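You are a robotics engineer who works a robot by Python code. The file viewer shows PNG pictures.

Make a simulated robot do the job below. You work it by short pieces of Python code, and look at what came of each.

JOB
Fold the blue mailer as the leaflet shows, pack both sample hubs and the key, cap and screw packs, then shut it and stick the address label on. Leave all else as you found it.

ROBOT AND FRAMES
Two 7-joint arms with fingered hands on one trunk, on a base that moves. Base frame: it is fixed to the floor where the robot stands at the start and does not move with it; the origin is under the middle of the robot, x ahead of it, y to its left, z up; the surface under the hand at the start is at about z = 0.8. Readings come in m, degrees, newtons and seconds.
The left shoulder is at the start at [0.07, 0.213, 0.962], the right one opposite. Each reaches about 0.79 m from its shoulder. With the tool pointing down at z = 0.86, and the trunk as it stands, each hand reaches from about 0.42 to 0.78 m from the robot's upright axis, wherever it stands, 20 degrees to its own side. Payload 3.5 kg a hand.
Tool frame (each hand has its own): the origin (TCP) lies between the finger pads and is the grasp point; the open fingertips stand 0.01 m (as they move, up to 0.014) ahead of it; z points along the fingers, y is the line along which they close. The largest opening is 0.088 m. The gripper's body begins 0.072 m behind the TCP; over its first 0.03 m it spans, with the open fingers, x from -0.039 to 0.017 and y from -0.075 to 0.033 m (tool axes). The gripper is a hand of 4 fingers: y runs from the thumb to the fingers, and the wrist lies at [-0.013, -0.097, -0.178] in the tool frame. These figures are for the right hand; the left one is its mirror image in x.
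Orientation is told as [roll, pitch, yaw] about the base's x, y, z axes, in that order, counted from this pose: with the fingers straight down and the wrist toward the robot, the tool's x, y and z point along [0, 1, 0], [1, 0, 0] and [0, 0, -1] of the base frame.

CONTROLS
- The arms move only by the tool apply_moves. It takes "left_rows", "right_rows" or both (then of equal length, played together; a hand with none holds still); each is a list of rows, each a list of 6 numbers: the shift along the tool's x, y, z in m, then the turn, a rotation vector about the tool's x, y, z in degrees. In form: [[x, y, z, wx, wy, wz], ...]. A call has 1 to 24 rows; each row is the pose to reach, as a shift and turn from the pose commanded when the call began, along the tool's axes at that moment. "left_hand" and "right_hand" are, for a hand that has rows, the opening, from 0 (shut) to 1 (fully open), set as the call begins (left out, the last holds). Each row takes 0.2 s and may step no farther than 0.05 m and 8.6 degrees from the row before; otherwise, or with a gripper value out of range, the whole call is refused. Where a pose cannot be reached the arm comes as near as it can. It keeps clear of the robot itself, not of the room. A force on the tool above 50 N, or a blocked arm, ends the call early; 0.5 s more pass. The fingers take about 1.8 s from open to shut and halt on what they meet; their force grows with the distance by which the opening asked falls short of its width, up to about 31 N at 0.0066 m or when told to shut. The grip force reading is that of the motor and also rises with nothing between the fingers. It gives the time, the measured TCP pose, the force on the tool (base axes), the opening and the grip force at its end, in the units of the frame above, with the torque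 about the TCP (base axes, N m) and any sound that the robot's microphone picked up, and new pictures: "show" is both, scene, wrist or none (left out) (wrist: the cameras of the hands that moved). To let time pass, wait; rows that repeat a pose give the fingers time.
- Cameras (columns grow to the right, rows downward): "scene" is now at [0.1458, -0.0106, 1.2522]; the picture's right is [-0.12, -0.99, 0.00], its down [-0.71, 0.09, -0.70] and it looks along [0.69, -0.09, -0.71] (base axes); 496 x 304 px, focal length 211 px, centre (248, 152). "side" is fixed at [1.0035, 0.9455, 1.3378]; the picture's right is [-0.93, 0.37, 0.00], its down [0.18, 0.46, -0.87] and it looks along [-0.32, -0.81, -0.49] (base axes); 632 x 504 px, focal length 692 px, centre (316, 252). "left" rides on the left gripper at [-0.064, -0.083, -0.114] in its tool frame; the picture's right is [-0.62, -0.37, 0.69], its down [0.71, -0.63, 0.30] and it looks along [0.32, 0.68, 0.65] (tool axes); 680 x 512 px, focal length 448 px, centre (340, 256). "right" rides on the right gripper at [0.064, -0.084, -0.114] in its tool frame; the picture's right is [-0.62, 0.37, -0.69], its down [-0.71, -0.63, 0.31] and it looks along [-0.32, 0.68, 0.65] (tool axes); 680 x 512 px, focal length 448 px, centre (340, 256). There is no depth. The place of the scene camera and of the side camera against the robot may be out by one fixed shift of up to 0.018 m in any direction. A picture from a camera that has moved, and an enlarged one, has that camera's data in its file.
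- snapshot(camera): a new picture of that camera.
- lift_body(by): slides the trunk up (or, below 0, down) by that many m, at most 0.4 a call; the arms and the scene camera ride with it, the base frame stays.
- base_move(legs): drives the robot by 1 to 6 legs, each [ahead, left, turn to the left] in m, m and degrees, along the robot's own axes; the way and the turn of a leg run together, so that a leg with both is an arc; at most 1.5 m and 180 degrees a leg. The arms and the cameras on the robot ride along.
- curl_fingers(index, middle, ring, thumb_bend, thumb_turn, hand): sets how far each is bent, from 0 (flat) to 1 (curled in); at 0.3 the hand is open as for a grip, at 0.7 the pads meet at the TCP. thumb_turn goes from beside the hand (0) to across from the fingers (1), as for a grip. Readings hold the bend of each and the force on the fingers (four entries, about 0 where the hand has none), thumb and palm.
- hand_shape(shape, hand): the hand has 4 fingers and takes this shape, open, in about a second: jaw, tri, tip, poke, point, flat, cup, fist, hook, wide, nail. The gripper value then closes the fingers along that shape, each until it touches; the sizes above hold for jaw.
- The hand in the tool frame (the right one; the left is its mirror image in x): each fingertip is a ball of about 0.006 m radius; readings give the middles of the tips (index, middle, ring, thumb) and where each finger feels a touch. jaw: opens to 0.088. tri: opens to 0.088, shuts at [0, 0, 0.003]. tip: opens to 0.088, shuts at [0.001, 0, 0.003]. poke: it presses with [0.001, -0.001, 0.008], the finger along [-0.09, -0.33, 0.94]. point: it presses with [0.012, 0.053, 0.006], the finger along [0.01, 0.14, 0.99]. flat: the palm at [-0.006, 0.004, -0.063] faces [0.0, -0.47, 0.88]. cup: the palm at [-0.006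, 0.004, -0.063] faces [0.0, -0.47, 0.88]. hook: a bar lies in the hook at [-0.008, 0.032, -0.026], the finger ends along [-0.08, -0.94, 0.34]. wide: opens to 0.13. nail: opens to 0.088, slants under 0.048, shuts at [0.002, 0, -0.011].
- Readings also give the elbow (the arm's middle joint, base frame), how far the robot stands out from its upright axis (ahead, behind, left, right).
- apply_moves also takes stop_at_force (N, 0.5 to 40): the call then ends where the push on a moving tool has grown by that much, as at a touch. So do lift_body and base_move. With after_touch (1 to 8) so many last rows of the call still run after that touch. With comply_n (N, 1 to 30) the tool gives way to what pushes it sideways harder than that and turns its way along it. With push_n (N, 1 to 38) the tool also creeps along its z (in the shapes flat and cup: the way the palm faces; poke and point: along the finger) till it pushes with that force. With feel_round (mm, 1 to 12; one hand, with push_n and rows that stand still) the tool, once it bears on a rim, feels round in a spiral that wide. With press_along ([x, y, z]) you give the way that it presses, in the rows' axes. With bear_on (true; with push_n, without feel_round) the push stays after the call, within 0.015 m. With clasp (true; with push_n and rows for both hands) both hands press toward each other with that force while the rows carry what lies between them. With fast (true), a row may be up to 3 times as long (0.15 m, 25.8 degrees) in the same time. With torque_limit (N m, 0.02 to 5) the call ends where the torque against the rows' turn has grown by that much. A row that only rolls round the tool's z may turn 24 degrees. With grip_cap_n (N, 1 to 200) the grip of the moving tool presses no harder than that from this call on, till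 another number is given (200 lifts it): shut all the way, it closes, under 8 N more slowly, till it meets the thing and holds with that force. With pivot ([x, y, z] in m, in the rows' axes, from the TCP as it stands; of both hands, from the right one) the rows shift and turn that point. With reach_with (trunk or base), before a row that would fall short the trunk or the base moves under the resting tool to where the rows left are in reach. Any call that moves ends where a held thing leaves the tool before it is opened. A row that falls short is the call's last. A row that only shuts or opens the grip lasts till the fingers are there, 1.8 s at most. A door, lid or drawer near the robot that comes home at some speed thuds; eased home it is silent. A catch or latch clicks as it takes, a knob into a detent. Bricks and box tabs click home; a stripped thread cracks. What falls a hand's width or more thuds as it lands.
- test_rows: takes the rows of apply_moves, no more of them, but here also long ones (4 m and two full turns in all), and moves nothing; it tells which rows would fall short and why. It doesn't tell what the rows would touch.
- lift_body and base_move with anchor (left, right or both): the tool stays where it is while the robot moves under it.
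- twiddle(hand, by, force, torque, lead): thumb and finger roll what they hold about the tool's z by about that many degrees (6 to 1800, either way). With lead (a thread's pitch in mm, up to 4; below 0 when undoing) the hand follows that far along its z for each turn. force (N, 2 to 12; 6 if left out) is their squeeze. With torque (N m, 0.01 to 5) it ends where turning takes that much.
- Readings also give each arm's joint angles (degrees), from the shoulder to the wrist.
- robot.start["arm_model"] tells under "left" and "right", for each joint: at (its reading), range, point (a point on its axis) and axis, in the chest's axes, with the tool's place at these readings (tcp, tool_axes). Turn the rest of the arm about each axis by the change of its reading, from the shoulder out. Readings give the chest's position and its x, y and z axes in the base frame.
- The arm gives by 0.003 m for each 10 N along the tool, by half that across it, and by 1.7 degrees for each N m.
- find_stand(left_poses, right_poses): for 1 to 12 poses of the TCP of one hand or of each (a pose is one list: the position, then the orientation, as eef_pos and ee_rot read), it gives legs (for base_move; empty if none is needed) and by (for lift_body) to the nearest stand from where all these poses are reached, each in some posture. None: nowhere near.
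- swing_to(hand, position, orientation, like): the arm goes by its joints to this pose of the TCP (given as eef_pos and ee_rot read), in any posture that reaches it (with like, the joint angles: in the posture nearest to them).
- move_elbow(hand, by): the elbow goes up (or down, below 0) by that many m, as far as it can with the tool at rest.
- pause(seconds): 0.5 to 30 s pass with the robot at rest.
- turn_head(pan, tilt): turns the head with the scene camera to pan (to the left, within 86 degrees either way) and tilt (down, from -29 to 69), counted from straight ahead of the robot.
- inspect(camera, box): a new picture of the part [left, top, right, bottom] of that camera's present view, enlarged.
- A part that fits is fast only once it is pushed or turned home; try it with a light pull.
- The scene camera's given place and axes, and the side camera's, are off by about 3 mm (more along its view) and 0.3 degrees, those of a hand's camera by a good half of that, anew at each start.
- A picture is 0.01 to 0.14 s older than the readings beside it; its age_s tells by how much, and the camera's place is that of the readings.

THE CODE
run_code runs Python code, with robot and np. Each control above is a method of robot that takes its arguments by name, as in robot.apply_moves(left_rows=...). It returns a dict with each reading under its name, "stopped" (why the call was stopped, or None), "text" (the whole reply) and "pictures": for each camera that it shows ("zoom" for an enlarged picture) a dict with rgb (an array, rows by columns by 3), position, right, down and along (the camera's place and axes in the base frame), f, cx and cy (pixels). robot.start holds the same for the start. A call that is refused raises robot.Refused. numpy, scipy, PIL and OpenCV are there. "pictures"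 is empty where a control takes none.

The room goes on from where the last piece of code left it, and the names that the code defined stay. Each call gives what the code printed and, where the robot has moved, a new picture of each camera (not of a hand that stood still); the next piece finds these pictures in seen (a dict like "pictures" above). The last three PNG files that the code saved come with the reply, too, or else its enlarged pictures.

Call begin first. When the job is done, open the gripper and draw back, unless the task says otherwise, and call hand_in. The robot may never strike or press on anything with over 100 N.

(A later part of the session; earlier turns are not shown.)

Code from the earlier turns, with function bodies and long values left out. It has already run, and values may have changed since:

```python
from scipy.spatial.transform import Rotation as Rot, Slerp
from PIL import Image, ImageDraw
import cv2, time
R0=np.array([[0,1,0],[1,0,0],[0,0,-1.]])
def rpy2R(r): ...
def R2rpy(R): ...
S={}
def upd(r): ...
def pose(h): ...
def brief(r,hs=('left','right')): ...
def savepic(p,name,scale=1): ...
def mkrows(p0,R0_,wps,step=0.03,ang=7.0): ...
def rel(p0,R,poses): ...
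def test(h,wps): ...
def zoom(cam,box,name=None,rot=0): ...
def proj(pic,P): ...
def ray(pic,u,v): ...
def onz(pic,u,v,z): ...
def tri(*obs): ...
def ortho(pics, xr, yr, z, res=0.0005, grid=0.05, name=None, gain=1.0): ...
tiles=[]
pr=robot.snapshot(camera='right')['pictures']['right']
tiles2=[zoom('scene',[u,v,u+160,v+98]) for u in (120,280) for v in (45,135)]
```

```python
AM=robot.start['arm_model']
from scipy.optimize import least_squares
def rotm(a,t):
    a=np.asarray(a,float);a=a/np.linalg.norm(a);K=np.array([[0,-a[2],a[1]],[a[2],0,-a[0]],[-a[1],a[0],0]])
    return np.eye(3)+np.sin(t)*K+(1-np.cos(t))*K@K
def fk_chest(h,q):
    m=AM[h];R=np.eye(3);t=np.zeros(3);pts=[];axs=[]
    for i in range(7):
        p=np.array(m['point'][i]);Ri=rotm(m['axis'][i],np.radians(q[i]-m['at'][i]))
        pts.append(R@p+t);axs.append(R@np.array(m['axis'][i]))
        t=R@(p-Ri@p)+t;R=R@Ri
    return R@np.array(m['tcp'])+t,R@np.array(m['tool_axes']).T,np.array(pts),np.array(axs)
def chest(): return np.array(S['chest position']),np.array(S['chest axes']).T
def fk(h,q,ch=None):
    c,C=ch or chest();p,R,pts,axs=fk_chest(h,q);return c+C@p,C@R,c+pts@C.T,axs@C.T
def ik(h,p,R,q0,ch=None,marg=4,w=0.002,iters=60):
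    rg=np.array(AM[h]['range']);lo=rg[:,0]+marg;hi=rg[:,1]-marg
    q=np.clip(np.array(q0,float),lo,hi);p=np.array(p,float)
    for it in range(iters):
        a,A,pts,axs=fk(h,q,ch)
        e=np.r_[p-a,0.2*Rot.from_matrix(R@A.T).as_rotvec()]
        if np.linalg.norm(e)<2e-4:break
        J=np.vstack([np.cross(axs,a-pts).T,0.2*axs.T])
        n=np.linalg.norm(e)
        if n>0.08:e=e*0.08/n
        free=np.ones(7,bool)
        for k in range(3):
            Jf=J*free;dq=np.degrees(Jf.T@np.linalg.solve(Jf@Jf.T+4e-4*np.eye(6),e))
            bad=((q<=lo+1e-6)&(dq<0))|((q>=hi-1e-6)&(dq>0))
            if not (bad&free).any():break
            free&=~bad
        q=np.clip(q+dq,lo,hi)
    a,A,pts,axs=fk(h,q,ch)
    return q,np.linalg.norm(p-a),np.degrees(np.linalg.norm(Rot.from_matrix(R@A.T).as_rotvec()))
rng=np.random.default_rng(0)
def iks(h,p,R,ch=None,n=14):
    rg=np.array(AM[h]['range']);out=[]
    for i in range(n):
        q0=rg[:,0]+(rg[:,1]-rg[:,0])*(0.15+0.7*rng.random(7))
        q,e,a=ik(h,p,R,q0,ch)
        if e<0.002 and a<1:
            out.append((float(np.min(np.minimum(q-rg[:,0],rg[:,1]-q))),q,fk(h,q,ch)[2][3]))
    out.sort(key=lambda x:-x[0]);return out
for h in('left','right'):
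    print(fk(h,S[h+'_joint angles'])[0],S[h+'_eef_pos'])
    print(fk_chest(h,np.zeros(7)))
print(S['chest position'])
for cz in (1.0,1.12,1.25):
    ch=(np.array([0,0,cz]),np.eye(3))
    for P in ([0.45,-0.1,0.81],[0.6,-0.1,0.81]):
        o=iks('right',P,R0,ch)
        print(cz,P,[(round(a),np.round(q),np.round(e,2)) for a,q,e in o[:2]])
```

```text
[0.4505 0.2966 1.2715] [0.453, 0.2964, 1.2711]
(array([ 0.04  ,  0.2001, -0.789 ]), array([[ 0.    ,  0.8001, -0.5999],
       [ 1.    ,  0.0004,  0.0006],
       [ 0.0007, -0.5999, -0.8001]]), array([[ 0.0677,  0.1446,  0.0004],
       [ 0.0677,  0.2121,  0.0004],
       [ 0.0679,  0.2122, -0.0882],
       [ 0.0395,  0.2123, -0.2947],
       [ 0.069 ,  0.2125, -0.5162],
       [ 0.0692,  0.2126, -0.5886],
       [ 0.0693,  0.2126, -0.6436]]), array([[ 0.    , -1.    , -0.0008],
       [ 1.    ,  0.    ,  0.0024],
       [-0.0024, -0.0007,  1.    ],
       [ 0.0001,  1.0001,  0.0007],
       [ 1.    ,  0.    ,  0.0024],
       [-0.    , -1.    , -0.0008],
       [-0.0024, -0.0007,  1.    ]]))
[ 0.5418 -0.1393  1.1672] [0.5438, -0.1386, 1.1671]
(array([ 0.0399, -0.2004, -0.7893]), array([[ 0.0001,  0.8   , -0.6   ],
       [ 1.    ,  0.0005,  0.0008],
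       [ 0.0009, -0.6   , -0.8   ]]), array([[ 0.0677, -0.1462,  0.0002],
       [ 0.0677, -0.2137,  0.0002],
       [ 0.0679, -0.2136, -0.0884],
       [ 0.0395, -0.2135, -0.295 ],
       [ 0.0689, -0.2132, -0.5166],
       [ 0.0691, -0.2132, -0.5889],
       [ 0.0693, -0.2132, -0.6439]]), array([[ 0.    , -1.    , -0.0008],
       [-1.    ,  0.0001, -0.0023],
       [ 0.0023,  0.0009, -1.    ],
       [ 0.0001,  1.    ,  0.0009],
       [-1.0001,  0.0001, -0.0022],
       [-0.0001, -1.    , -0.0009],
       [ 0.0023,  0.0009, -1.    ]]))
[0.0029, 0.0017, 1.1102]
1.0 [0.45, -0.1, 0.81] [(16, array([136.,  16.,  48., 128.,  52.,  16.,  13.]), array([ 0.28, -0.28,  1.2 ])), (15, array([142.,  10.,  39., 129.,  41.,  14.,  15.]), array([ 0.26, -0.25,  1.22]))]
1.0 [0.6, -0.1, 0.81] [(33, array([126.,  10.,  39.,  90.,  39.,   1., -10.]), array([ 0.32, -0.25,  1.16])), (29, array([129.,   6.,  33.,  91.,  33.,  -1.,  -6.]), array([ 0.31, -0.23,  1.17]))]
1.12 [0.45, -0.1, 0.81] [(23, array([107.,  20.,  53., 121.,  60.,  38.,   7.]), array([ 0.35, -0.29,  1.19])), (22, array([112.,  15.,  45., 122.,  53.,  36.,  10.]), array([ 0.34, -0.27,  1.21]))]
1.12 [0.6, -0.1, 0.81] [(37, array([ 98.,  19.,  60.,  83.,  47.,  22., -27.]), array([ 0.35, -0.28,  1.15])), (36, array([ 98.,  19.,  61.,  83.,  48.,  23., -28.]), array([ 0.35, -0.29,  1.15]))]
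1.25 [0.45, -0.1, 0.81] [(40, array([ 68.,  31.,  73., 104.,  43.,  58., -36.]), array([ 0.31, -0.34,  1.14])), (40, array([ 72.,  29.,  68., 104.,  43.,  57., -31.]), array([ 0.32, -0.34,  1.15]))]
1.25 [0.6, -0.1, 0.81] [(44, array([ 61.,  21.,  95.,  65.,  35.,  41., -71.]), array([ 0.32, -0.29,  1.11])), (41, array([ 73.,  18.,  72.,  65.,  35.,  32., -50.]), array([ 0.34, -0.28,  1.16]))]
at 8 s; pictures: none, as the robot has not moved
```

```python
r=upd(robot.lift_body(by=0.11))
def best(h,p,R,n=24,elbow_out=True):
    o=iks(h,p,R,n=n); return o
oR=best('right',[0.50,-0.25,1.05],R0); print([(round(a),np.round(q),np.round(e,2)) for a,q,e in oR[:4]])
oL=best('left',[0.48,0.03,1.12],rpy2R([0,0,-20])); print([(round(a),np.round(q),np.round(e,2)) for a,q,e in oL[:4]])
brief(r)
```

```text
[(24, array([130.,  54.,  53., 120.,  59.,  14., -29.]), array([ 0.23, -0.44,  1.33])), (24, array([131.,  53.,  52., 120.,  58.,  14., -29.]), array([ 0.23, -0.44,  1.34])), (24, array([131.,  53.,  52., 120.,  58.,  14., -29.]), array([ 0.23, -0.44,  1.34])), (20, array([124.,  56.,  62., 119.,  64.,  16., -30.]), array([ 0.23, -0.44,  1.32]))]
[(30, array([138.,  19.,  60., 114.,  50.,  -1., -14.]), array([0.27, 0.29, 1.43])), (27, array([133.,  22.,  67., 114.,  57.,   1., -16.]), array([0.29, 0.3 , 1.41])), (24, array([146.,  15.,  50., 115.,  39.,  -3., -10.]), array([0.25, 0.27, 1.45])), (24, array([131.,  22.,  70., 113.,  60.,   2., -17.]), array([0.29, 0.3 , 1.4 ]))]
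t 10.0 stopped: None
  left [0.4528, 0.2975, 1.3802] [-0.1, 0.1, 0.1] F [0.6, 0.0, -0.3] gap 0.0875 ff [0.0, 0.1, 0.0, 0.0, 0.1, 0.0] q [169.7, 34.5, 48.6, 78.5, 84.1, -35.9, -56.8]
  right [0.5445, -0.1393, 1.2771] [-0.1, 0.2, 0.1] F [0.0, -0.5, 0.6] gap 0.0873 ff [0.1, 0.0, 0.1, 0.0, 0.1, 0.1] q [169.1, -9.0, 0.6, 93.4, -7.0, -38.1, 11.4]
at 10 s; pictures: scene, right, left, side
```

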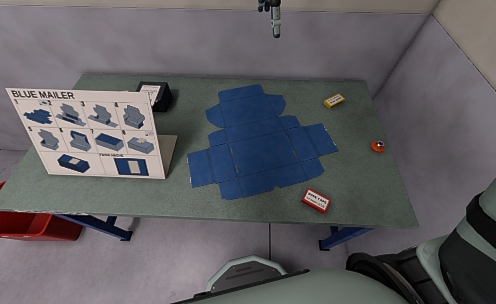

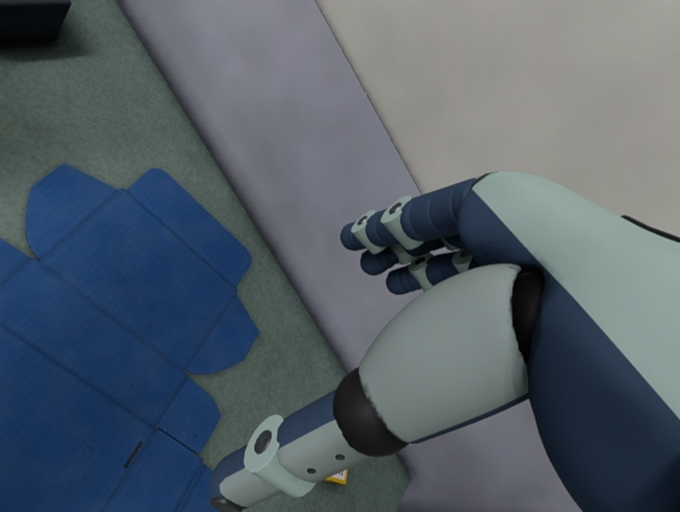

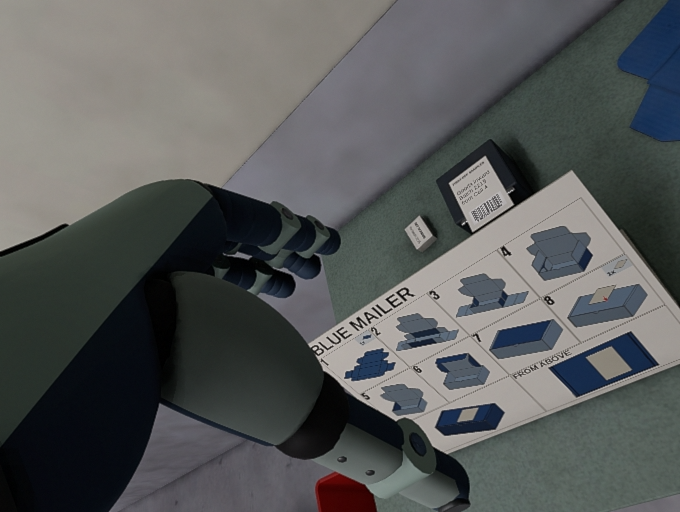

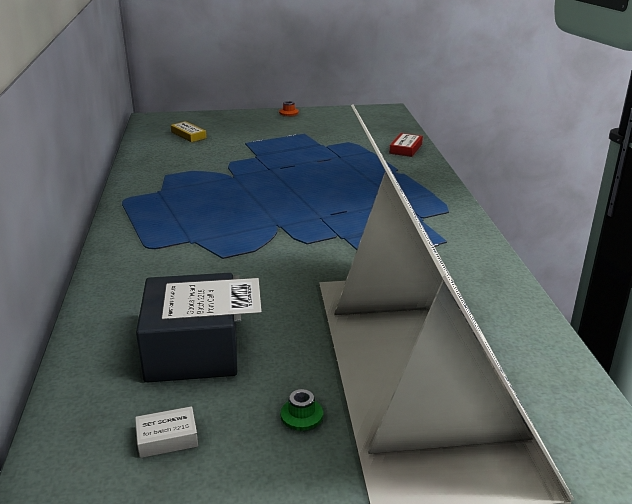

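```python
CMD={'left':None,'right':None}
def cur(h): return CMD[h] if CMD[h] is not None else pose(h)
def resample(poses,n):
    # pad by holding last
    return poses+[poses[-1]]*(n-len(poses))
def go(left=None,right=None,step=0.03,ang=7.0,hold=0,meas=False,quiet=False,sync=True,**kw):
    """left/right: list of (p,R) waypoints (same count if both, synced per waypoint)"""
    W={h:w for h,w in(('left',left),('right',right)) if w}
    for h in W:
        if meas: CMD[h]=None
        W[h]=[(np.array(p,float),R) for p,R in W[h]]
    nw=max(len(w) for w in W.values())
    for h in W: W[h]=resample(W[h],nw)
    P={h:[] for h in W};last={h:cur(h) for h in W}
    for k in range(nw):
        n=max(len(mkrows(*last[h],[W[h][k]],step,ang)) for h in W)
        for h in W:
            p,R=last[h];q,Q=W[h][k];rv=Rot.from_matrix(R.T@Q).as_rotvec()
            P[h]+=[(p+(q-p)*i/n,R@Rot.from_rotvec(rv*i/n).as_matrix()) for i in range(1,n+1)]
            last[h]=W[h][k]
    for h in W: P[h]+=[P[h][-1]]*hold
    N=len(next(iter(P.values())));r=None
    for s in range(0,N,24):
        a={h+'_rows':rel(*cur(h),P[h][s:s+24]) for h in W}
        r=upd(robot.apply_moves(**a,**kw))
        bad=r['stopped'] or 'out of reach' in r['text'] or 'push_n' in kw or 'comply_n' in kw
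        for h in W: CMD[h]=None if bad else P[h][s:s+24][-1]
        if r['stopped'] or 'out of reach' in r['text']: 
            print('!! stop/short');quiet=False;break
    if not quiet: brief(r,tuple(W))
    return r
def swing(h,p,R,like=None):
    kw={} if like is None else {'like':[float(x) for x in like]}
    r=upd(robot.swing_to(hand=h,position=[float(x) for x in p],orientation=[float(x) for x in R2rpy(R)],**kw));CMD[h]=None;brief(r,(h,));return r
def shape(h,s):
    r=upd(robot.hand_shape(shape=s,hand=h));return r
def grip(h,v,n=1,**kw):
    r=upd(robot.apply_moves(**{h+'_rows':[[0]*6]*n,h+'_hand':float(v)},**kw));return r
def tips(h):
    p,R=pose(h);return p+np.array(S[h+'_fingertips'])@R.T
swing('right',[0.55,-0.25,1.02],R0,like=oR[0][1])
swing('left',[0.50,0.05,1.15],rpy2R([0,0,-20]),like=oL[0][1])
shape('right','nail');r=grip('right',0.45,4)
print(r['text'])
zoom('side',[270,0,390,96],'a.png');zoom('right',[220,190,440,400],'b.png')
```

```text
t 12.9 stopped: None
  right [0.5503, -0.2501, 1.0201] [0.1, -0.2, 0.2] F [0.6, 0.3, -1.0] gap 0.0875 ff [0.1, 0.0, 0.0, 0.0, 0.0, 0.0] q [126.7, 45.8, 45.2, 108.0, 46.1, 12.9, -33.1]
   
t 14.5 stopped: None
  left [0.4992, 0.0488, 1.1499] [0.2, -0.2, -20.1] F [0.3, 0.8, 0.1] gap 0.0877 ff [0.0, 0.1, 0.0, 0.1, 0.0, 0.1] q [141.5, 21.7, 58.9, 110.1, 49.8, -6.3, -19.3]
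   
clock: 17.5
left_eef_pos: [0.4993, 0.0492, 1.1495]
left_ee_rot: [0.2, -0.1, -20.1]
left_contact_force: [-0.3, 0.2, -0.8]
left_mean force: [-0.05, -0.06, -0.11]
left_torque: [0.02, -0.01, -0.04]
left_finger_gap: 0.0877
left_grasp_force: 0.0
left_shape: jaw
left_bend: [0.3, 0.3, 0.3, 0.3, 0.97]
left_finger forces: [0.0, 0.1, 0.0, 0.0, 0.1, 0.0]
left_fingertips: [[-0.0059, 0.0491, 0.0025], [0.009, 0.0498, 0.0028], [0.0229, 0.0505, 0.0], [-0.0014, -0.0497, -0.0002]]
left_joint angles: [141.4, 21.8, 58.9, 110.1, 49.8, -6.2, -19.4]
left_elbow: [0.2569, 0.2989, 1.4341]
right_eef_pos: [0.5508, -0.2508, 1.0195]
right_ee_rot: [0.2, -0.2, 0.2]
right_contact_force: [0.3, -0.3, 0.0]
right_mean force: [0.07, -0.08, 0.05]
right_torque: [0.01, -0.06, -0.02]
right_finger_gap: 0.0399
right_grasp_force: 0.1
right_shape: nail
right_bend: [0.6, 0.93, 0.95, 0.39, 1.0]
right_finger forces: [0.0, 0.1, 0.0, 0.0, 0.0, 0.0]
right_fingertips: [[0.0012, 0.0247, -0.0113], [-0.0084, -0.0035, -0.0399], [-0.0213, -0.0065, -0.0472], [0.0001, -0.026, -0.0107]]
right_joint angles: [126.9, 45.9, 45.2, 108.1, 46.2, 12.9, -33.0]
right_elbow: [0.2541, -0.4086, 1.3381]
right joints allow a turn about the tool's z of: [110.0, -240.0]
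trunk travel left (down, up): [-0.785, 0.055]
robot x, y, heading: [0.0008, 0.0007, 0.2]
stands out: [0.608, 0.265, 0.367, 0.489]
chest position: [0.0046, -0.0009, 1.2204]
chest axes: [[1.0, 0.0, -0.0032], [0.0, 1.0, 0.0007], [0.0032, -0.0007, 1.0]]
head pan, tilt: [-12.1, 58.0]
at 18 s; pictures: scene, right, left, side, a.png, b.png
```

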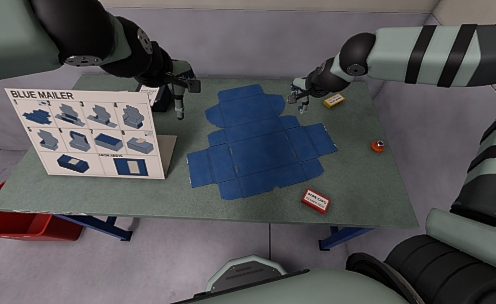

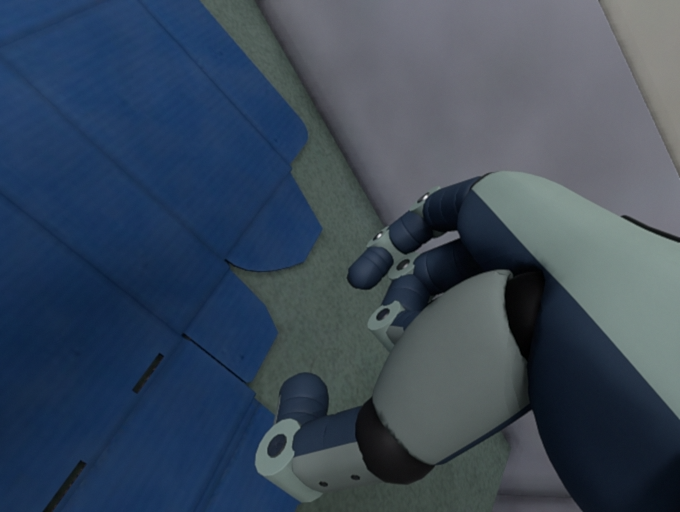

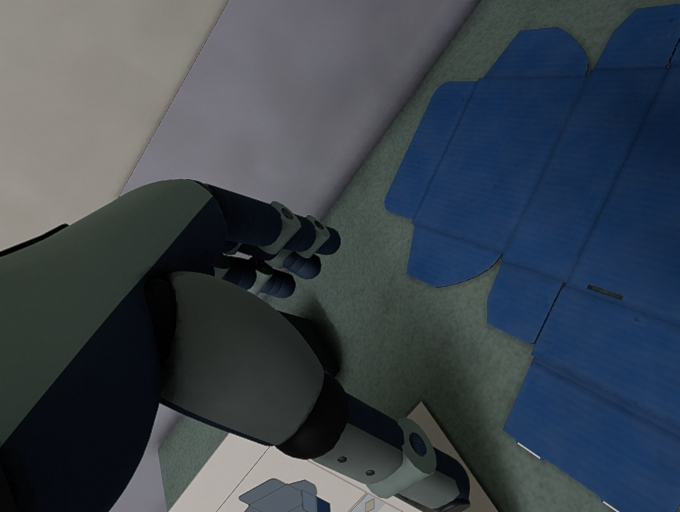

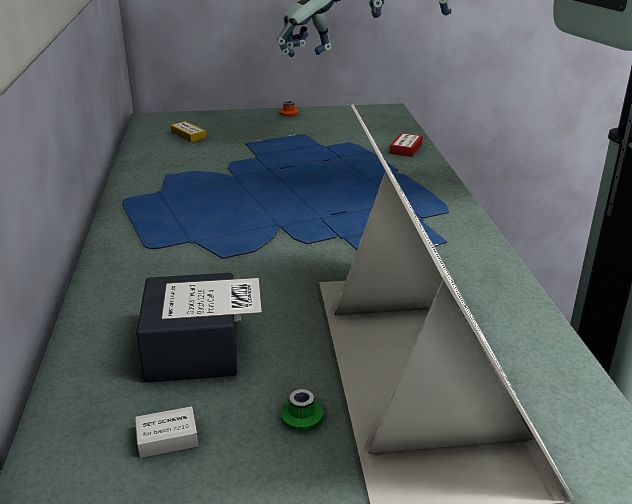

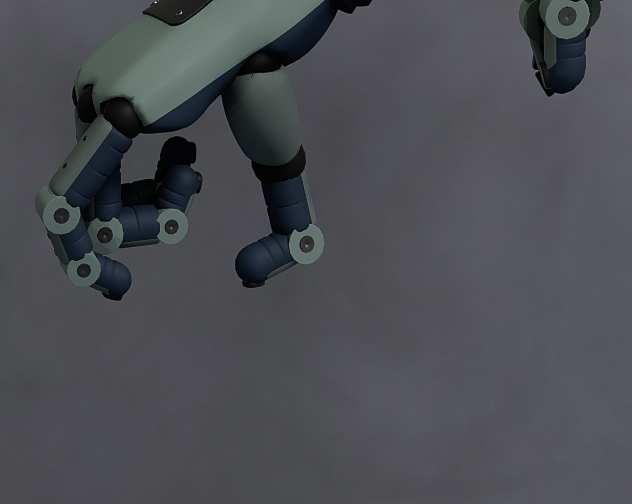

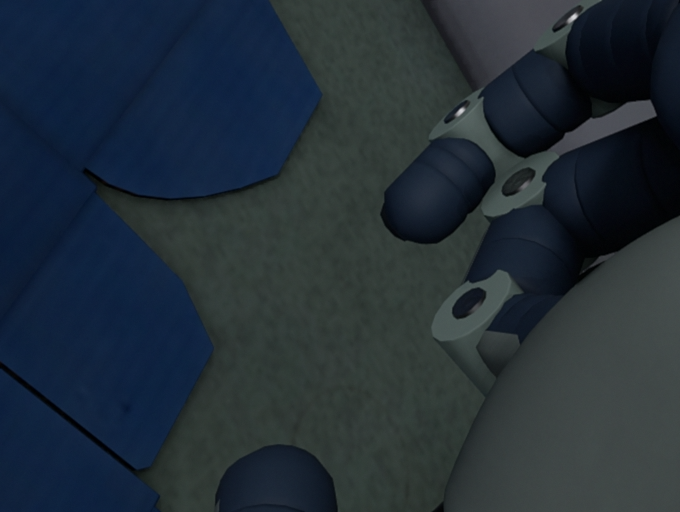

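```python
pl=robot.snapshot(camera='left')['pictures']['left'];pr=robot.snapshot(camera='right')['pictures']['right']
ortho([pl],(0.42,0.93),(-0.38,0.16),0.803,res=0.0005,name='a.png',gain=1.8)
ortho([pr],(0.42,0.93),(-0.38,0.16),0.803,res=0.0005,name='b.png',gain=1.8)
ims=[]
for s in('poke','point','hook','flat','tip','jaw'):
    r=shape('right',s);print(s,r['right_fingertips'],r['right_bend'])
    ims.append(zoom('side',[255,0,365,88])['rgb'])
Image.fromarray(np.vstack([np.hstack(ims[:3]),np.hstack(ims[3:])])).resize((1422,756)).save('c.png')
```

```text
poke [[0.0004, 0.0053, 0.0038], [-0.007, -0.0031, -0.0345], [-0.0209, -0.0047, -0.0429], [0.0086, 0.0008, -0.0315]] [0.68, 0.9, 0.93, 1.0, 0.95]
point [[0.0119, 0.0549, -0.0006], [-0.0086, -0.0061, -0.0459], [-0.0215, -0.0088, -0.0481], [0.0165, 0.0285, -0.0228]] [0.28, 0.98, 0.96, 0.99, 0.6]
hook [[0.0067, 0.0287, -0.0125], [-0.0085, 0.0336, -0.0071], [-0.0239, 0.0273, -0.0127], [0.0393, 0.0427, -0.0355]] [0.57, 0.49, 0.57, 0.76, 0.15]
flat [[0.0097, 0.0771, -0.0162], [-0.0086, 0.0862, -0.0129], [-0.0265, 0.0791, -0.0171], [0.0342, 0.0471, -0.0387]] [0.05, 0.03, 0.03, 0.32, 0.06]
tip [[0.0003, 0.0466, 0.003], [-0.0064, -0.0027, -0.0339], [-0.0208, -0.0059, -0.041], [0.0079, -0.0441, 0.0034]] [0.32, 0.89, 0.91, 0.33, 0.9]
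jaw [[0.005, 0.0489, 0.003], [-0.0093, 0.0467, 0.0042], [-0.0224, 0.0445, 0.0019], [0.0006, -0.0508, 0.0016]] [0.31, 0.33, 0.35, 0.33, 0.97]
at 25 s; pictures: scene, right, side, a.png, b.png, c.png
```

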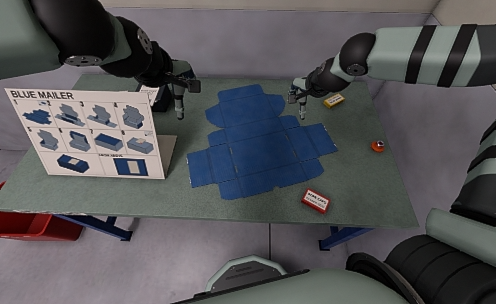

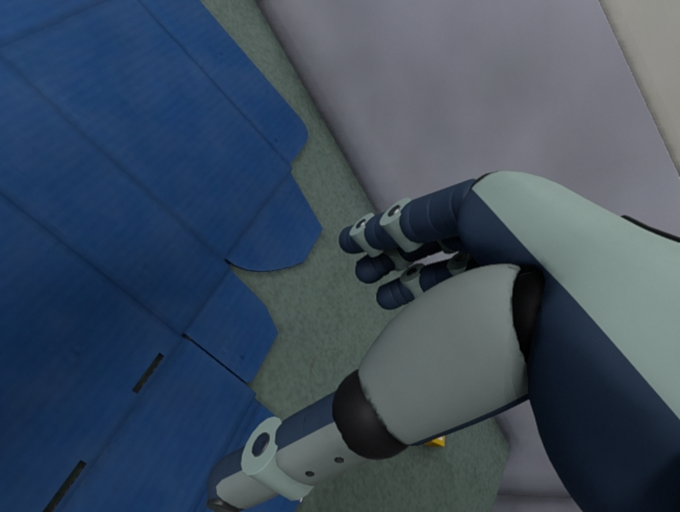

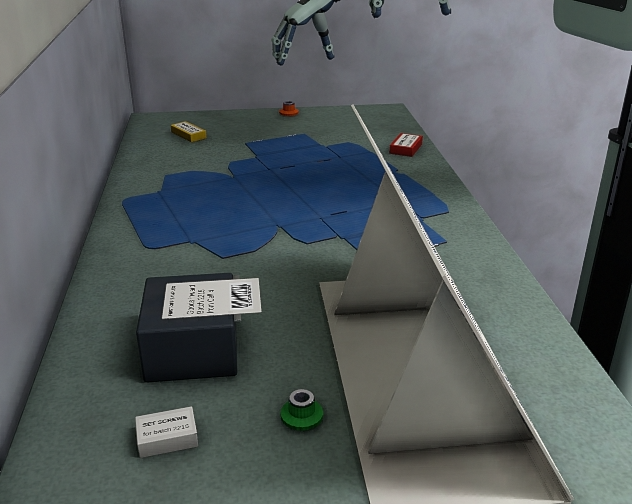

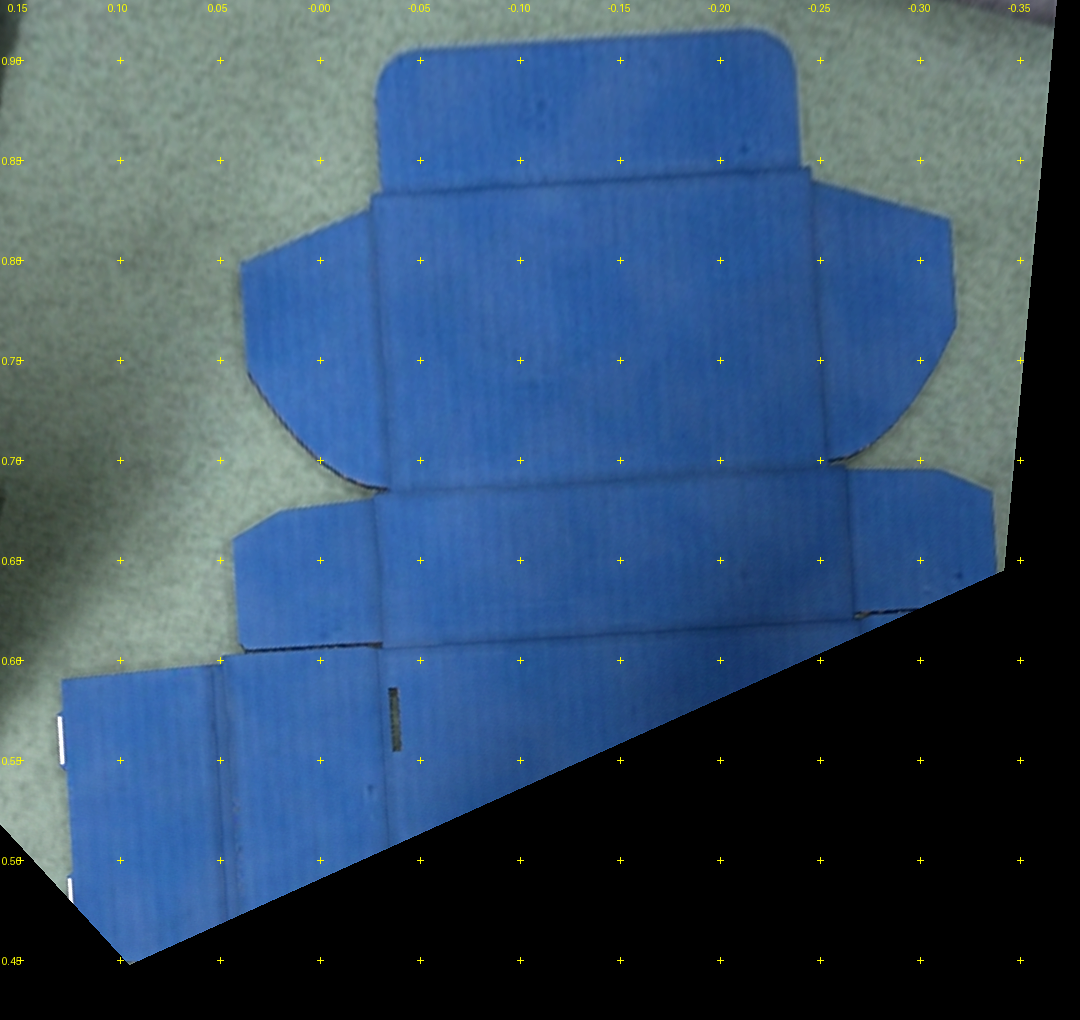

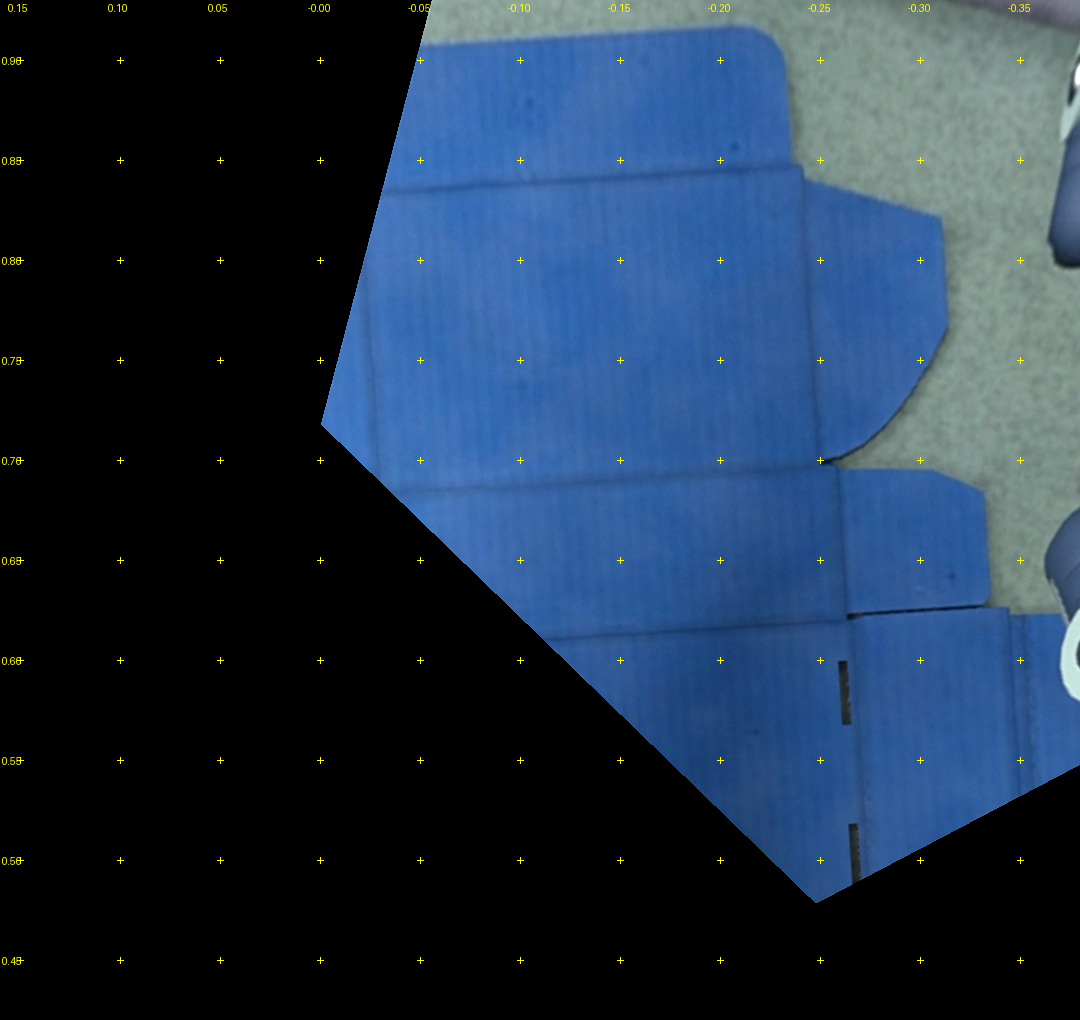

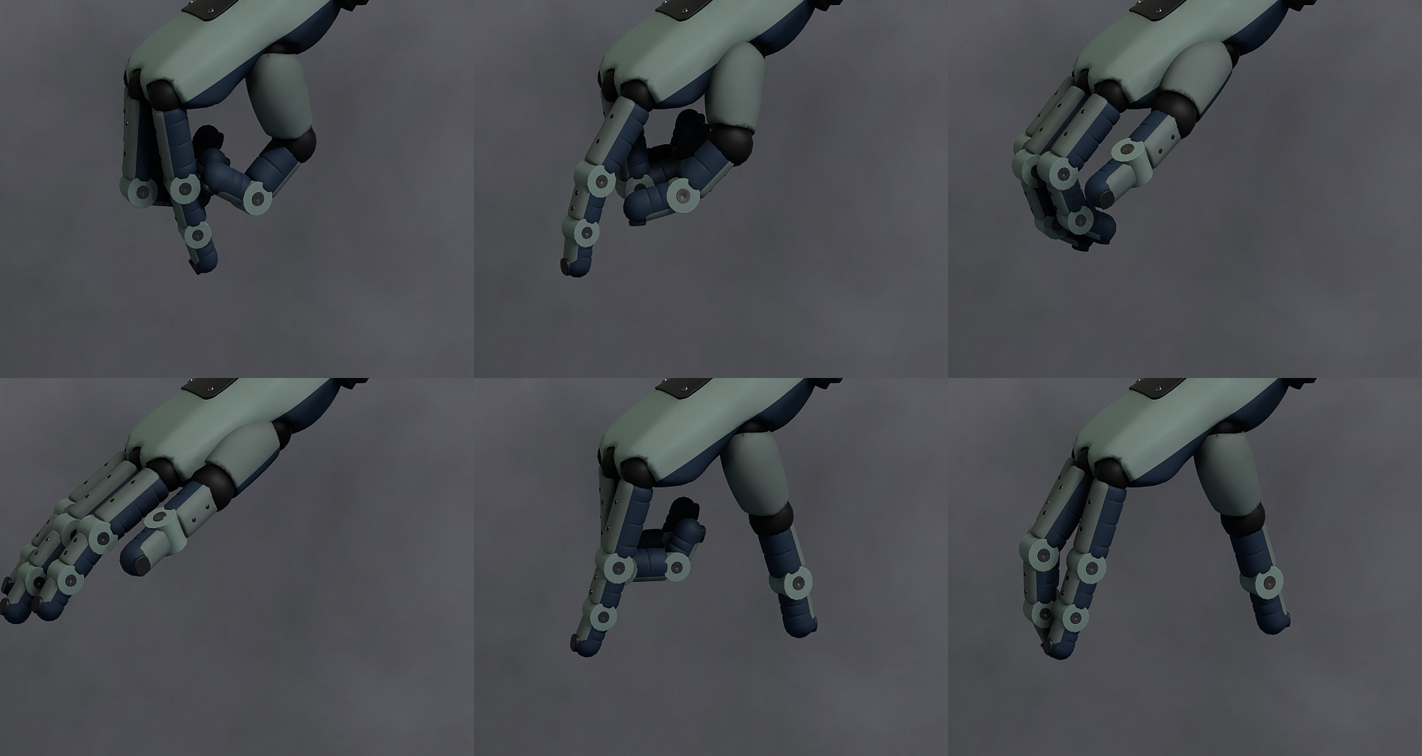

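```python
ps=robot.snapshot(camera='scene')['pictures']['scene'];pd=robot.snapshot(camera='side')['pictures']['side']
p0s=robot.start['pictures']['scene'];p0l=robot.start['pictures']['left']
print('top right',tri((p0l,368,1),(pd,352,105),(p0s,140,57)))
print('bottom right',tri((p0l,636,322),(p0s,148,183)))
print('top left',tri((ps,7,88),(pd,568,500)))
print('foot back right',onz(p0l,527,157,0.803),onz(pd,319,282,0.803),onz(p0s,175,135,0.803))
print('green hub',onz(pd,302,415,0.805),'screws',onz(pd,165,422,0.83),'label',onz(pd,212,298,0.88))
print('table corners',onz(pd,133,113,0.8),onz(pd,404,104,0.8),onz(pd,630,415,0.8),onz(pd,2,465,0.8))
savepic(ps,'a.png',2.5)
```

```text
top right (array([0.6484, 0.1693, 1.0664]), [0.005178068271030225, 0.004611435704469895, 0.0023540871910242797])
bottom right (array([0.5027, 0.2097, 0.7999]), [0.0023074592511942477, 0.002307459251194263])
top left (array([0.8008, 0.6946, 1.0099]), [0.05665665413191379, 0.05665665413191398])
foot back right [0.6844 0.163  0.803 ] [0.6849 0.1457 0.803 ] [0.6876 0.159  0.803 ]
green hub [0.8063 0.4008 0.805 ] screws [0.952 0.384 0.83 ] label [0.8643 0.2477 0.88  ]
table corners [ 0.8188 -0.7584  0.8   ] [ 0.1635 -0.5795  0.8   ] [0.4635 0.5295 0.8   ] [1.1162 0.3524 0.8   ]
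at 25 s; pictures: a.png
```

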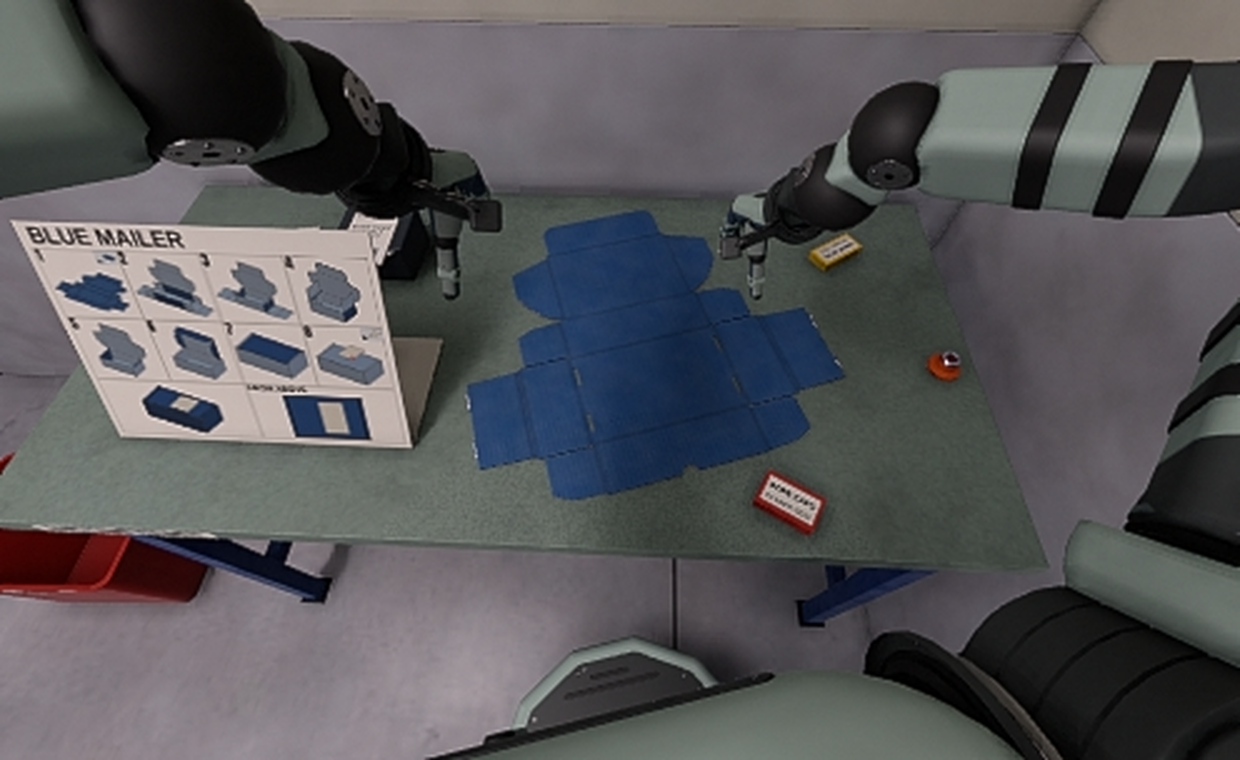

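```python
print('leg foot',onz(ps,325,246,0.0),onz(ps,126,237,0.0),'base front',onz(ps,252,256,0.2))
r=upd(robot.base_move(legs=[[0.0,-0.16,3.0]]));CMD['left']=CMD['right']=None
print(r['text'])
```

```text
leg foot [ 0.2268 -0.5516  0.    ] [ 0.5556  0.7236 -0.    ] base front [ 0.2505 -0.0654  0.2   ]
clock: 27.3
left_eef_pos: [0.5002, -0.0868, 1.1507]
left_ee_rot: [0.0, -0.1, -16.9]
left_contact_force: [-0.2, 0.2, -0.3]
left_torque: [0.01, 0.01, -0.01]
left_finger_gap: 0.0877
left_grasp_force: 0.0
left_shape: jaw
left_bend: [0.3, 0.3, 0.3, 0.3, 0.97]
left_finger forces: [0.1, 0.0, 0.0, 0.0, 0.1, 0.0]
left_fingertips: [[-0.0059, 0.0491, 0.0025], [0.009, 0.0498, 0.0028], [0.0229, 0.0505, 0.0], [-0.0014, -0.0497, -0.0002]]
left_joint angles: [141.4, 21.9, 58.9, 110.0, 49.7, -6.5, -19.5]
left_elbow: [0.2436, 0.1568, 1.4344]
right_eef_pos: [0.5674, -0.3818, 1.0188]
right_ee_rot: [0.1, 0.0, 3.0]
right_contact_force: [-0.2, -0.3, 0.7]
right_torque: [0.02, 0.01, 0.01]
right_finger_gap: 0.0879
right_grasp_force: 0.1
right_shape: jaw
right_bend: [0.3, 0.3, 0.3, 0.3, 0.97]
right_finger forces: [0.1, 0.0, 0.0, 0.1, 0.0, 0.1]
right_fingertips: [[0.005, 0.05, 0.002], [-0.0092, 0.0506, 0.0037], [-0.0233, 0.0505, 0.0007], [0.0006, -0.0508, 0.0016]]
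right_joint angles: [127.0, 45.6, 45.2, 108.3, 46.7, 13.0, -32.3]
right_elbow: [0.2859, -0.5539, 1.339]
trunk travel left (down, up): [-0.785, 0.055]
robot x, y, heading: [0.0046, -0.1611, 3.0]
stands out: [0.614, 0.265, 0.365, 0.49]
chest position: [0.0074, -0.1626, 1.2217]
chest axes: [[0.9985, 0.0547, -0.0032], [-0.0547, 0.9985, 0.0023], [0.0033, -0.0021, 1.0]]
head pan, tilt: [-12.1, 58.0]
at 27 s; pictures: scene, right, left, side
```

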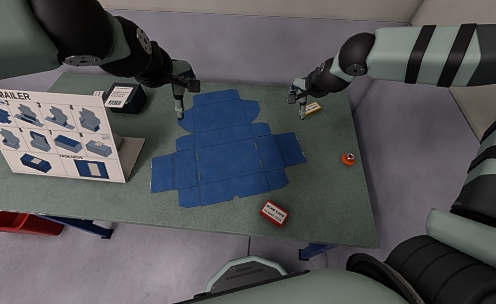

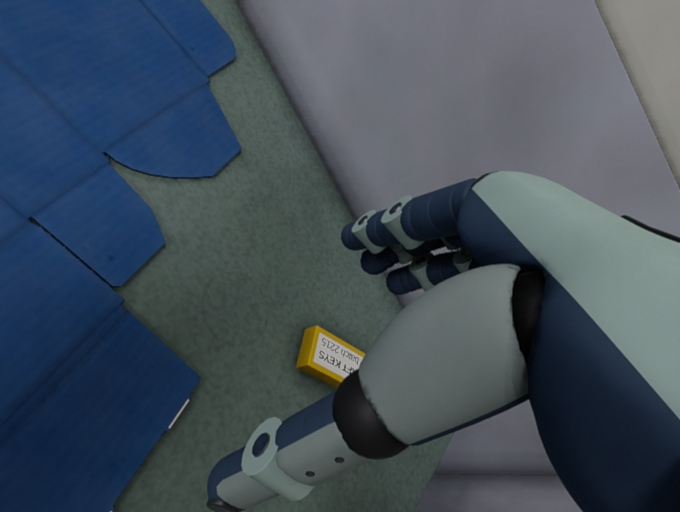

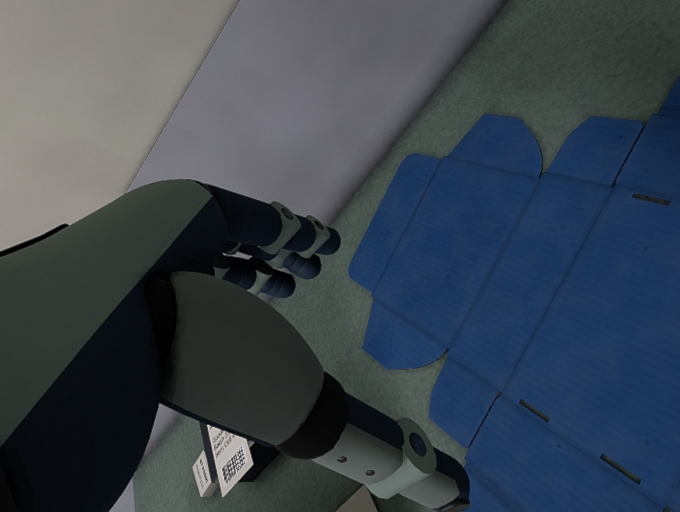

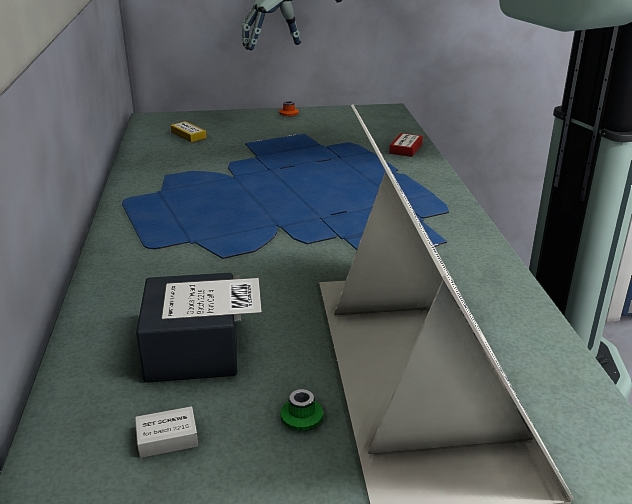

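```python
r=upd(robot.turn_head(pan=0,tilt=58))
BX={'c':np.array([0.537,-0.1517]),'yaw':3.5,'z':0.80}
def Rz(a): return Rot.from_euler('z',a,degrees=True).as_matrix()
def B(u,v,w): return np.r_[BX['c'],BX['z']]+Rz(BX['yaw'])@np.array([u,v,w],float)
def invB(P): return (np.asarray(P)-np.r_[BX['c'],BX['z']])@Rz(BX['yaw'])
def BR(roll,pitch,yaw): return Rz(BX['yaw'])@rpy2R([roll,pitch,yaw])
def touch(h,d,dist,F=3,step=0.003,quiet=True):
    p,R=cur(h);d=np.array(d,float);d/=np.linalg.norm(d)
    n=min(24,int(np.ceil(dist/step)))
    rows=rel(p,R,[(p+d*dist*i/n,R) for i in range(1,n+1)])
    r=upd(robot.apply_moves(**{h+'_rows':rows},stop_at_force=F))
    CMD[h]=None if r['stopped'] else (p+d*dist,R)
    if not quiet: brief(r,(h,))
    return r
shape('right','poke')
go(right=[([0.67,-0.42,0.84],BR(0,0,0))])
r=touch('right',[0,0,-1],0.045,F=2,step=0.002,quiet=False);print(tips('right')[0],S['right_fingertips'][0])
r=upd(robot.pause(seconds=0.6));print(r['right_mean force'],tips('right')[0])
go(right=[([0.67,-0.42,0.84],BR(0,0,0)),([0.57,-0.25,0.84],BR(0,0,0)),([0.57,-0.25,0.825],BR(0,0,0))],quiet=True)
r=touch('right',[0,0,-1],0.03,F=2,step=0.0015,quiet=False);print(tips('right')[0],S['right_fingertips'][0])
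r=upd(robot.pause(seconds=0.6));print(r['right_mean force'],tips('right')[0])
print(r['text'])
```

```text
t 32.3 stopped: None
  right [0.6692, -0.4187, 0.8411] [0.0, -0.2, 3.6] F [-1.2, 0.0, 0.2] gap 0.0001 ff [0.0, 0.0, 0.0, 0.0, 0.1, 0.0] q [92.9, 30.9, 40.1, 63.4, 17.8, 3.8, -45.5]
   right joints allow a turn about the tool's z of: [50.0, -50.0]
t 36.4 stopped: stopped in row 18 (right hand): the force on the tool changed by as much as was asked; the commanded pose now lies on the row's line, as far along as the tool got
  right [0.6726, -0.4199, 0.8092] [0.0, -0.2, 3.6] F [-0.8, 0.1, 0.7] gap 0.0001 ff [0.8, 0.1, 0.0, 0.0, 0.1, 0.0] q [87.3, 28.4, 39.7, 57.0, 14.5, 2.7, -45.3]
   right joints allow a turn about the tool's z of: [50.0, -40.0] | stopped in row 18 (right hand): the force on the tool changed by as much as was asked; the commanded pose now lies on the row's line, as far along as the tool got
[ 0.6711 -0.4188  0.8071] [0.0012, -0.0014, 0.0021]
[-0.14, -0.39, 1.76] [ 0.6722 -0.4174  0.8064]
t 42.1 stopped: stopped in row 11 (right hand): the force on the tool changed by as much as was asked; the commanded pose now lies on the row's line, as far along as the tool got
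  right [0.5695, -0.248, 0.8116] [0.0, 0.3, 3.4] F [0.6, 0.6, 0.3] gap 0.0001 ff [0.3, 0.0, 0.1, 0.0, 0.1, 0.1] q [92.8, 18.0, 45.5, 87.9, 32.7, 30.3, -23.3]
   right joints allow a turn about the tool's z of: [70.0, -120.0] | stopped in row 11 (right hand): the force on the tool changed by as much as was asked; the commanded pose now lies on the row's line, as far along as the tool got
[ 0.5688 -0.2456  0.8084] [0.0024, -0.0005, 0.0032]
[0.14, 0.03, -0.01] [ 0.5689 -0.2457  0.8084]
clock: 42.7
left_eef_pos: [0.5017, -0.0834, 1.1503]
left_ee_rot: [-0.1, -0.2, -16.9]
left_contact_force: [0.1, -0.4, 0.9]
left_mean force: [0.24, -0.07, -0.16]
left_torque: [0.0, -0.03, 0.02]
left_finger_gap: 0.0877
left_grasp_force: 0.1
left_shape: jaw
left_bend: [0.3, 0.3, 0.3, 0.3, 0.97]
left_finger forces: [0.0, 0.0, 0.1, 0.0, 0.0, 0.0]
left_fingertips: [[-0.0059, 0.0491, 0.0025], [0.009, 0.0498, 0.0028], [0.0229, 0.0505, 0.0], [-0.0014, -0.0497, -0.0002]]
left_joint angles: [141.7, 22.0, 59.0, 109.9, 49.8, -6.9, -19.5]
left_elbow: [0.2423, 0.1533, 1.4306]
right_eef_pos: [0.5696, -0.2481, 0.8116]
right_ee_rot: [0.0, 0.3, 3.4]
right_contact_force: [-0.1, 0.6, -0.2]
right_mean force: [0.14, 0.03, -0.01]
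right_torque: [0.02, -0.01, -0.02]
right_finger_gap: 0.0001
right_grasp_force: 0.1
right_shape: poke
right_bend: [0.71, 0.93, 0.95, 1.0, 1.0]
right_finger forces: [0.2, 0.0, 0.0, 0.1, 0.1, 0.0]
right_fingertips: [[0.0024, -0.0005, 0.0032], [-0.0083, -0.0028, -0.0391], [-0.0214, -0.0063, -0.0454], [0.0052, -0.0021, -0.0351]]
right_joint angles: [92.8, 18.0, 45.5, 87.8, 32.7, 30.3, -23.3]
right_elbow: [0.376, -0.4257, 1.2115]
trunk travel left (down, up): [-0.782, 0.058]
robot x, y, heading: [0.0046, -0.1611, 3.0]
stands out: [0.595, 0.265, 0.369, 0.36]
chest position: [0.0083, -0.1601, 1.2195]
chest axes: [[0.9985, 0.0549, -0.0035], [-0.0549, 0.9985, 0.0001], [0.0035, 0.0001, 1.0]]
head pan, tilt: [0.0, 58.0]
at 43 s; pictures: scene, right, side
```

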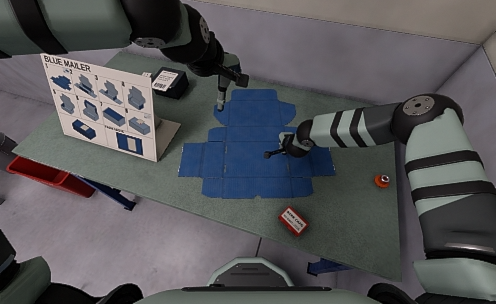

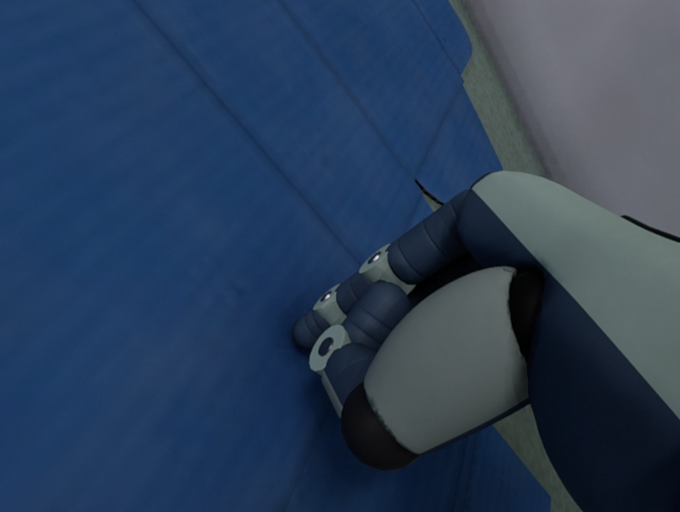

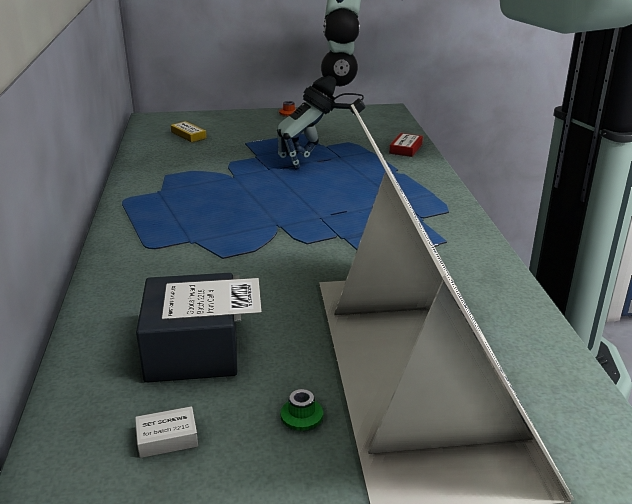

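```python
go(right=[([0.57,-0.25,0.90],BR(0,0,0)),([0.50,-0.50,1.0],BR(0,0,0))],meas=True,quiet=True)
px=dict(bBL=(432,580),bBR=(918,549),bFL=(450,891),bFR=(938,861),fwL=(456,891),fwR=(935,862),fwTL=(465,1046),fwTR=(945,1016),
 feL1=(378,1042),feL2=(319,1021),feL3=(312,908),feR1=(1040,1000),feR2=(1089,970),feR3=(1083,862),
 bwTL=(428,426),bwTR=(906,394),lidBL=(440,422),lidBR=(889,392),lidFL=(422,122),lidFR=(869,93),
 dL0=(422,136),dL1=(292,191),dL2=(299,302),dL3=(352,372),dL4=(400,410),dR1=(1010,145),dR2=(1017,256),
 sL1=(273,590),sL2=(293,905),sL3=(264,598),sL4=(110,613),sL5=(128,901),tabL1=(106,647),tabL2=(110,705),sR1=(1078,537),sR2=(1098,852),sR3=(1094,546),
 beL1=(331,441),beL2=(284,470),beL3=(290,577),slot1=(442,621),slot2=(455,685),slot3=(452,785),slot4=(465,848),slotR1=(906,590),slotR2=(920,654),tuckL=(433,120))
W_={k:np.array([0.90-v*0.0005,0.18-u*0.0005]) for k,(u,v) in px.items()}
c=(W_['bBL']+W_['bBR']+W_['bFL']+W_['bFR'])/4
dv=W_['bBL']-W_['bBR']+W_['bFL']-W_['bFR'];a=np.degrees(np.arctan2(-dv[0],dv[1]));print(c,a)
for k in W_: print(k,np.round((W_[k]-c)@Rz(a)[:2,:2]*1000*0.985,1),end='; ')
```

```text
!! stop/short
t 45.7 stopped: stopped in row 13 (right hand): the arm was blocked (forearm on something outside); the commanded pose is now the measured one
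  right [0.5105, -0.4542, 0.9803] [0.0, -0.3, 3.6] F [-0.4, 0.8, -0.3] gap 0.0001 ff [0.1, 0.0, 0.0, 0.0, 0.1, 0.1] q [131.6, 66.2, 37.2, 118.1, 43.8, 19.0, -47.6]
   right joints allow a turn about the tool's z of: [230.0, -220.0] | the right forearm leant on something, up to 21 N | stops so far: 1 | stopped in row 13 (right hand): the arm was blocked (forearm on something outside); the commanded pose is now the measured one
[ 0.5399 -0.1623] 3.5836588593950296
bBL [ 76.7 119.8]; bBR [  77. -120.]; bFL [-76.7 120.5]; bFR [ -77.  -120.3]; fwL [-76.9 117.6]; fwR [ -77.4 -118.8]; fwTL [-153.4  117.9]; fwTR [-153.4 -118.9]; feL1 [-148.7  160.6]; feL2 [-136.6  188.9]; feL3 [-80.8 188.9]; feR1 [-148.5 -166.1]; feR2 [-135.2 -191.1]; feR3 [ -81.9 -191.5]; bwTL [152.5 117. ]; bwTR [ 153.5 -118.9]; lidBL [154.1 111. ]; lidBR [ 155.1 -110.6]; lidFL [302.1 110.6]; lidFR [ 302.6 -110. ]; dL0 [295.3 111. ]; dL1 [272.2 176.6]; dL2 [217.5 176.6]; dL3 [181.4 152.7]; dL4 [161.3 130.3]; dR1 [ 272.7 -177.7]; dR2 [ 218.  -177.7]; sL1 [ 76.7 198.3]; sL2 [-78.8 198.1]; sL3 [ 73.  202.9]; sL4 [ 70.4 279.1]; sL5 [-71.7 279.1]; tabL1 [ 53.8 282.1]; tabL2 [ 25.2 281.9]; sR1 [  78.  -199.1]; sR2 [ -77.5 -199.2]; sR3 [  73.  -206.6]; beL1 [148.1 165.2]; beL2 [135.3 189.2]; beL3 [ 82.6 189.5]; slot1 [ 56.3 116.1]; slot2 [ 24.4 111.7]; slot3 [-24.7 116.3]; slot4 [-56.  111.8]; slotR1 [  57.2 -112.9]; slotR2 [  25.3 -117.8]; tuckL [302.8 105.1];
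at 46 s; pictures: scene, right, side
```

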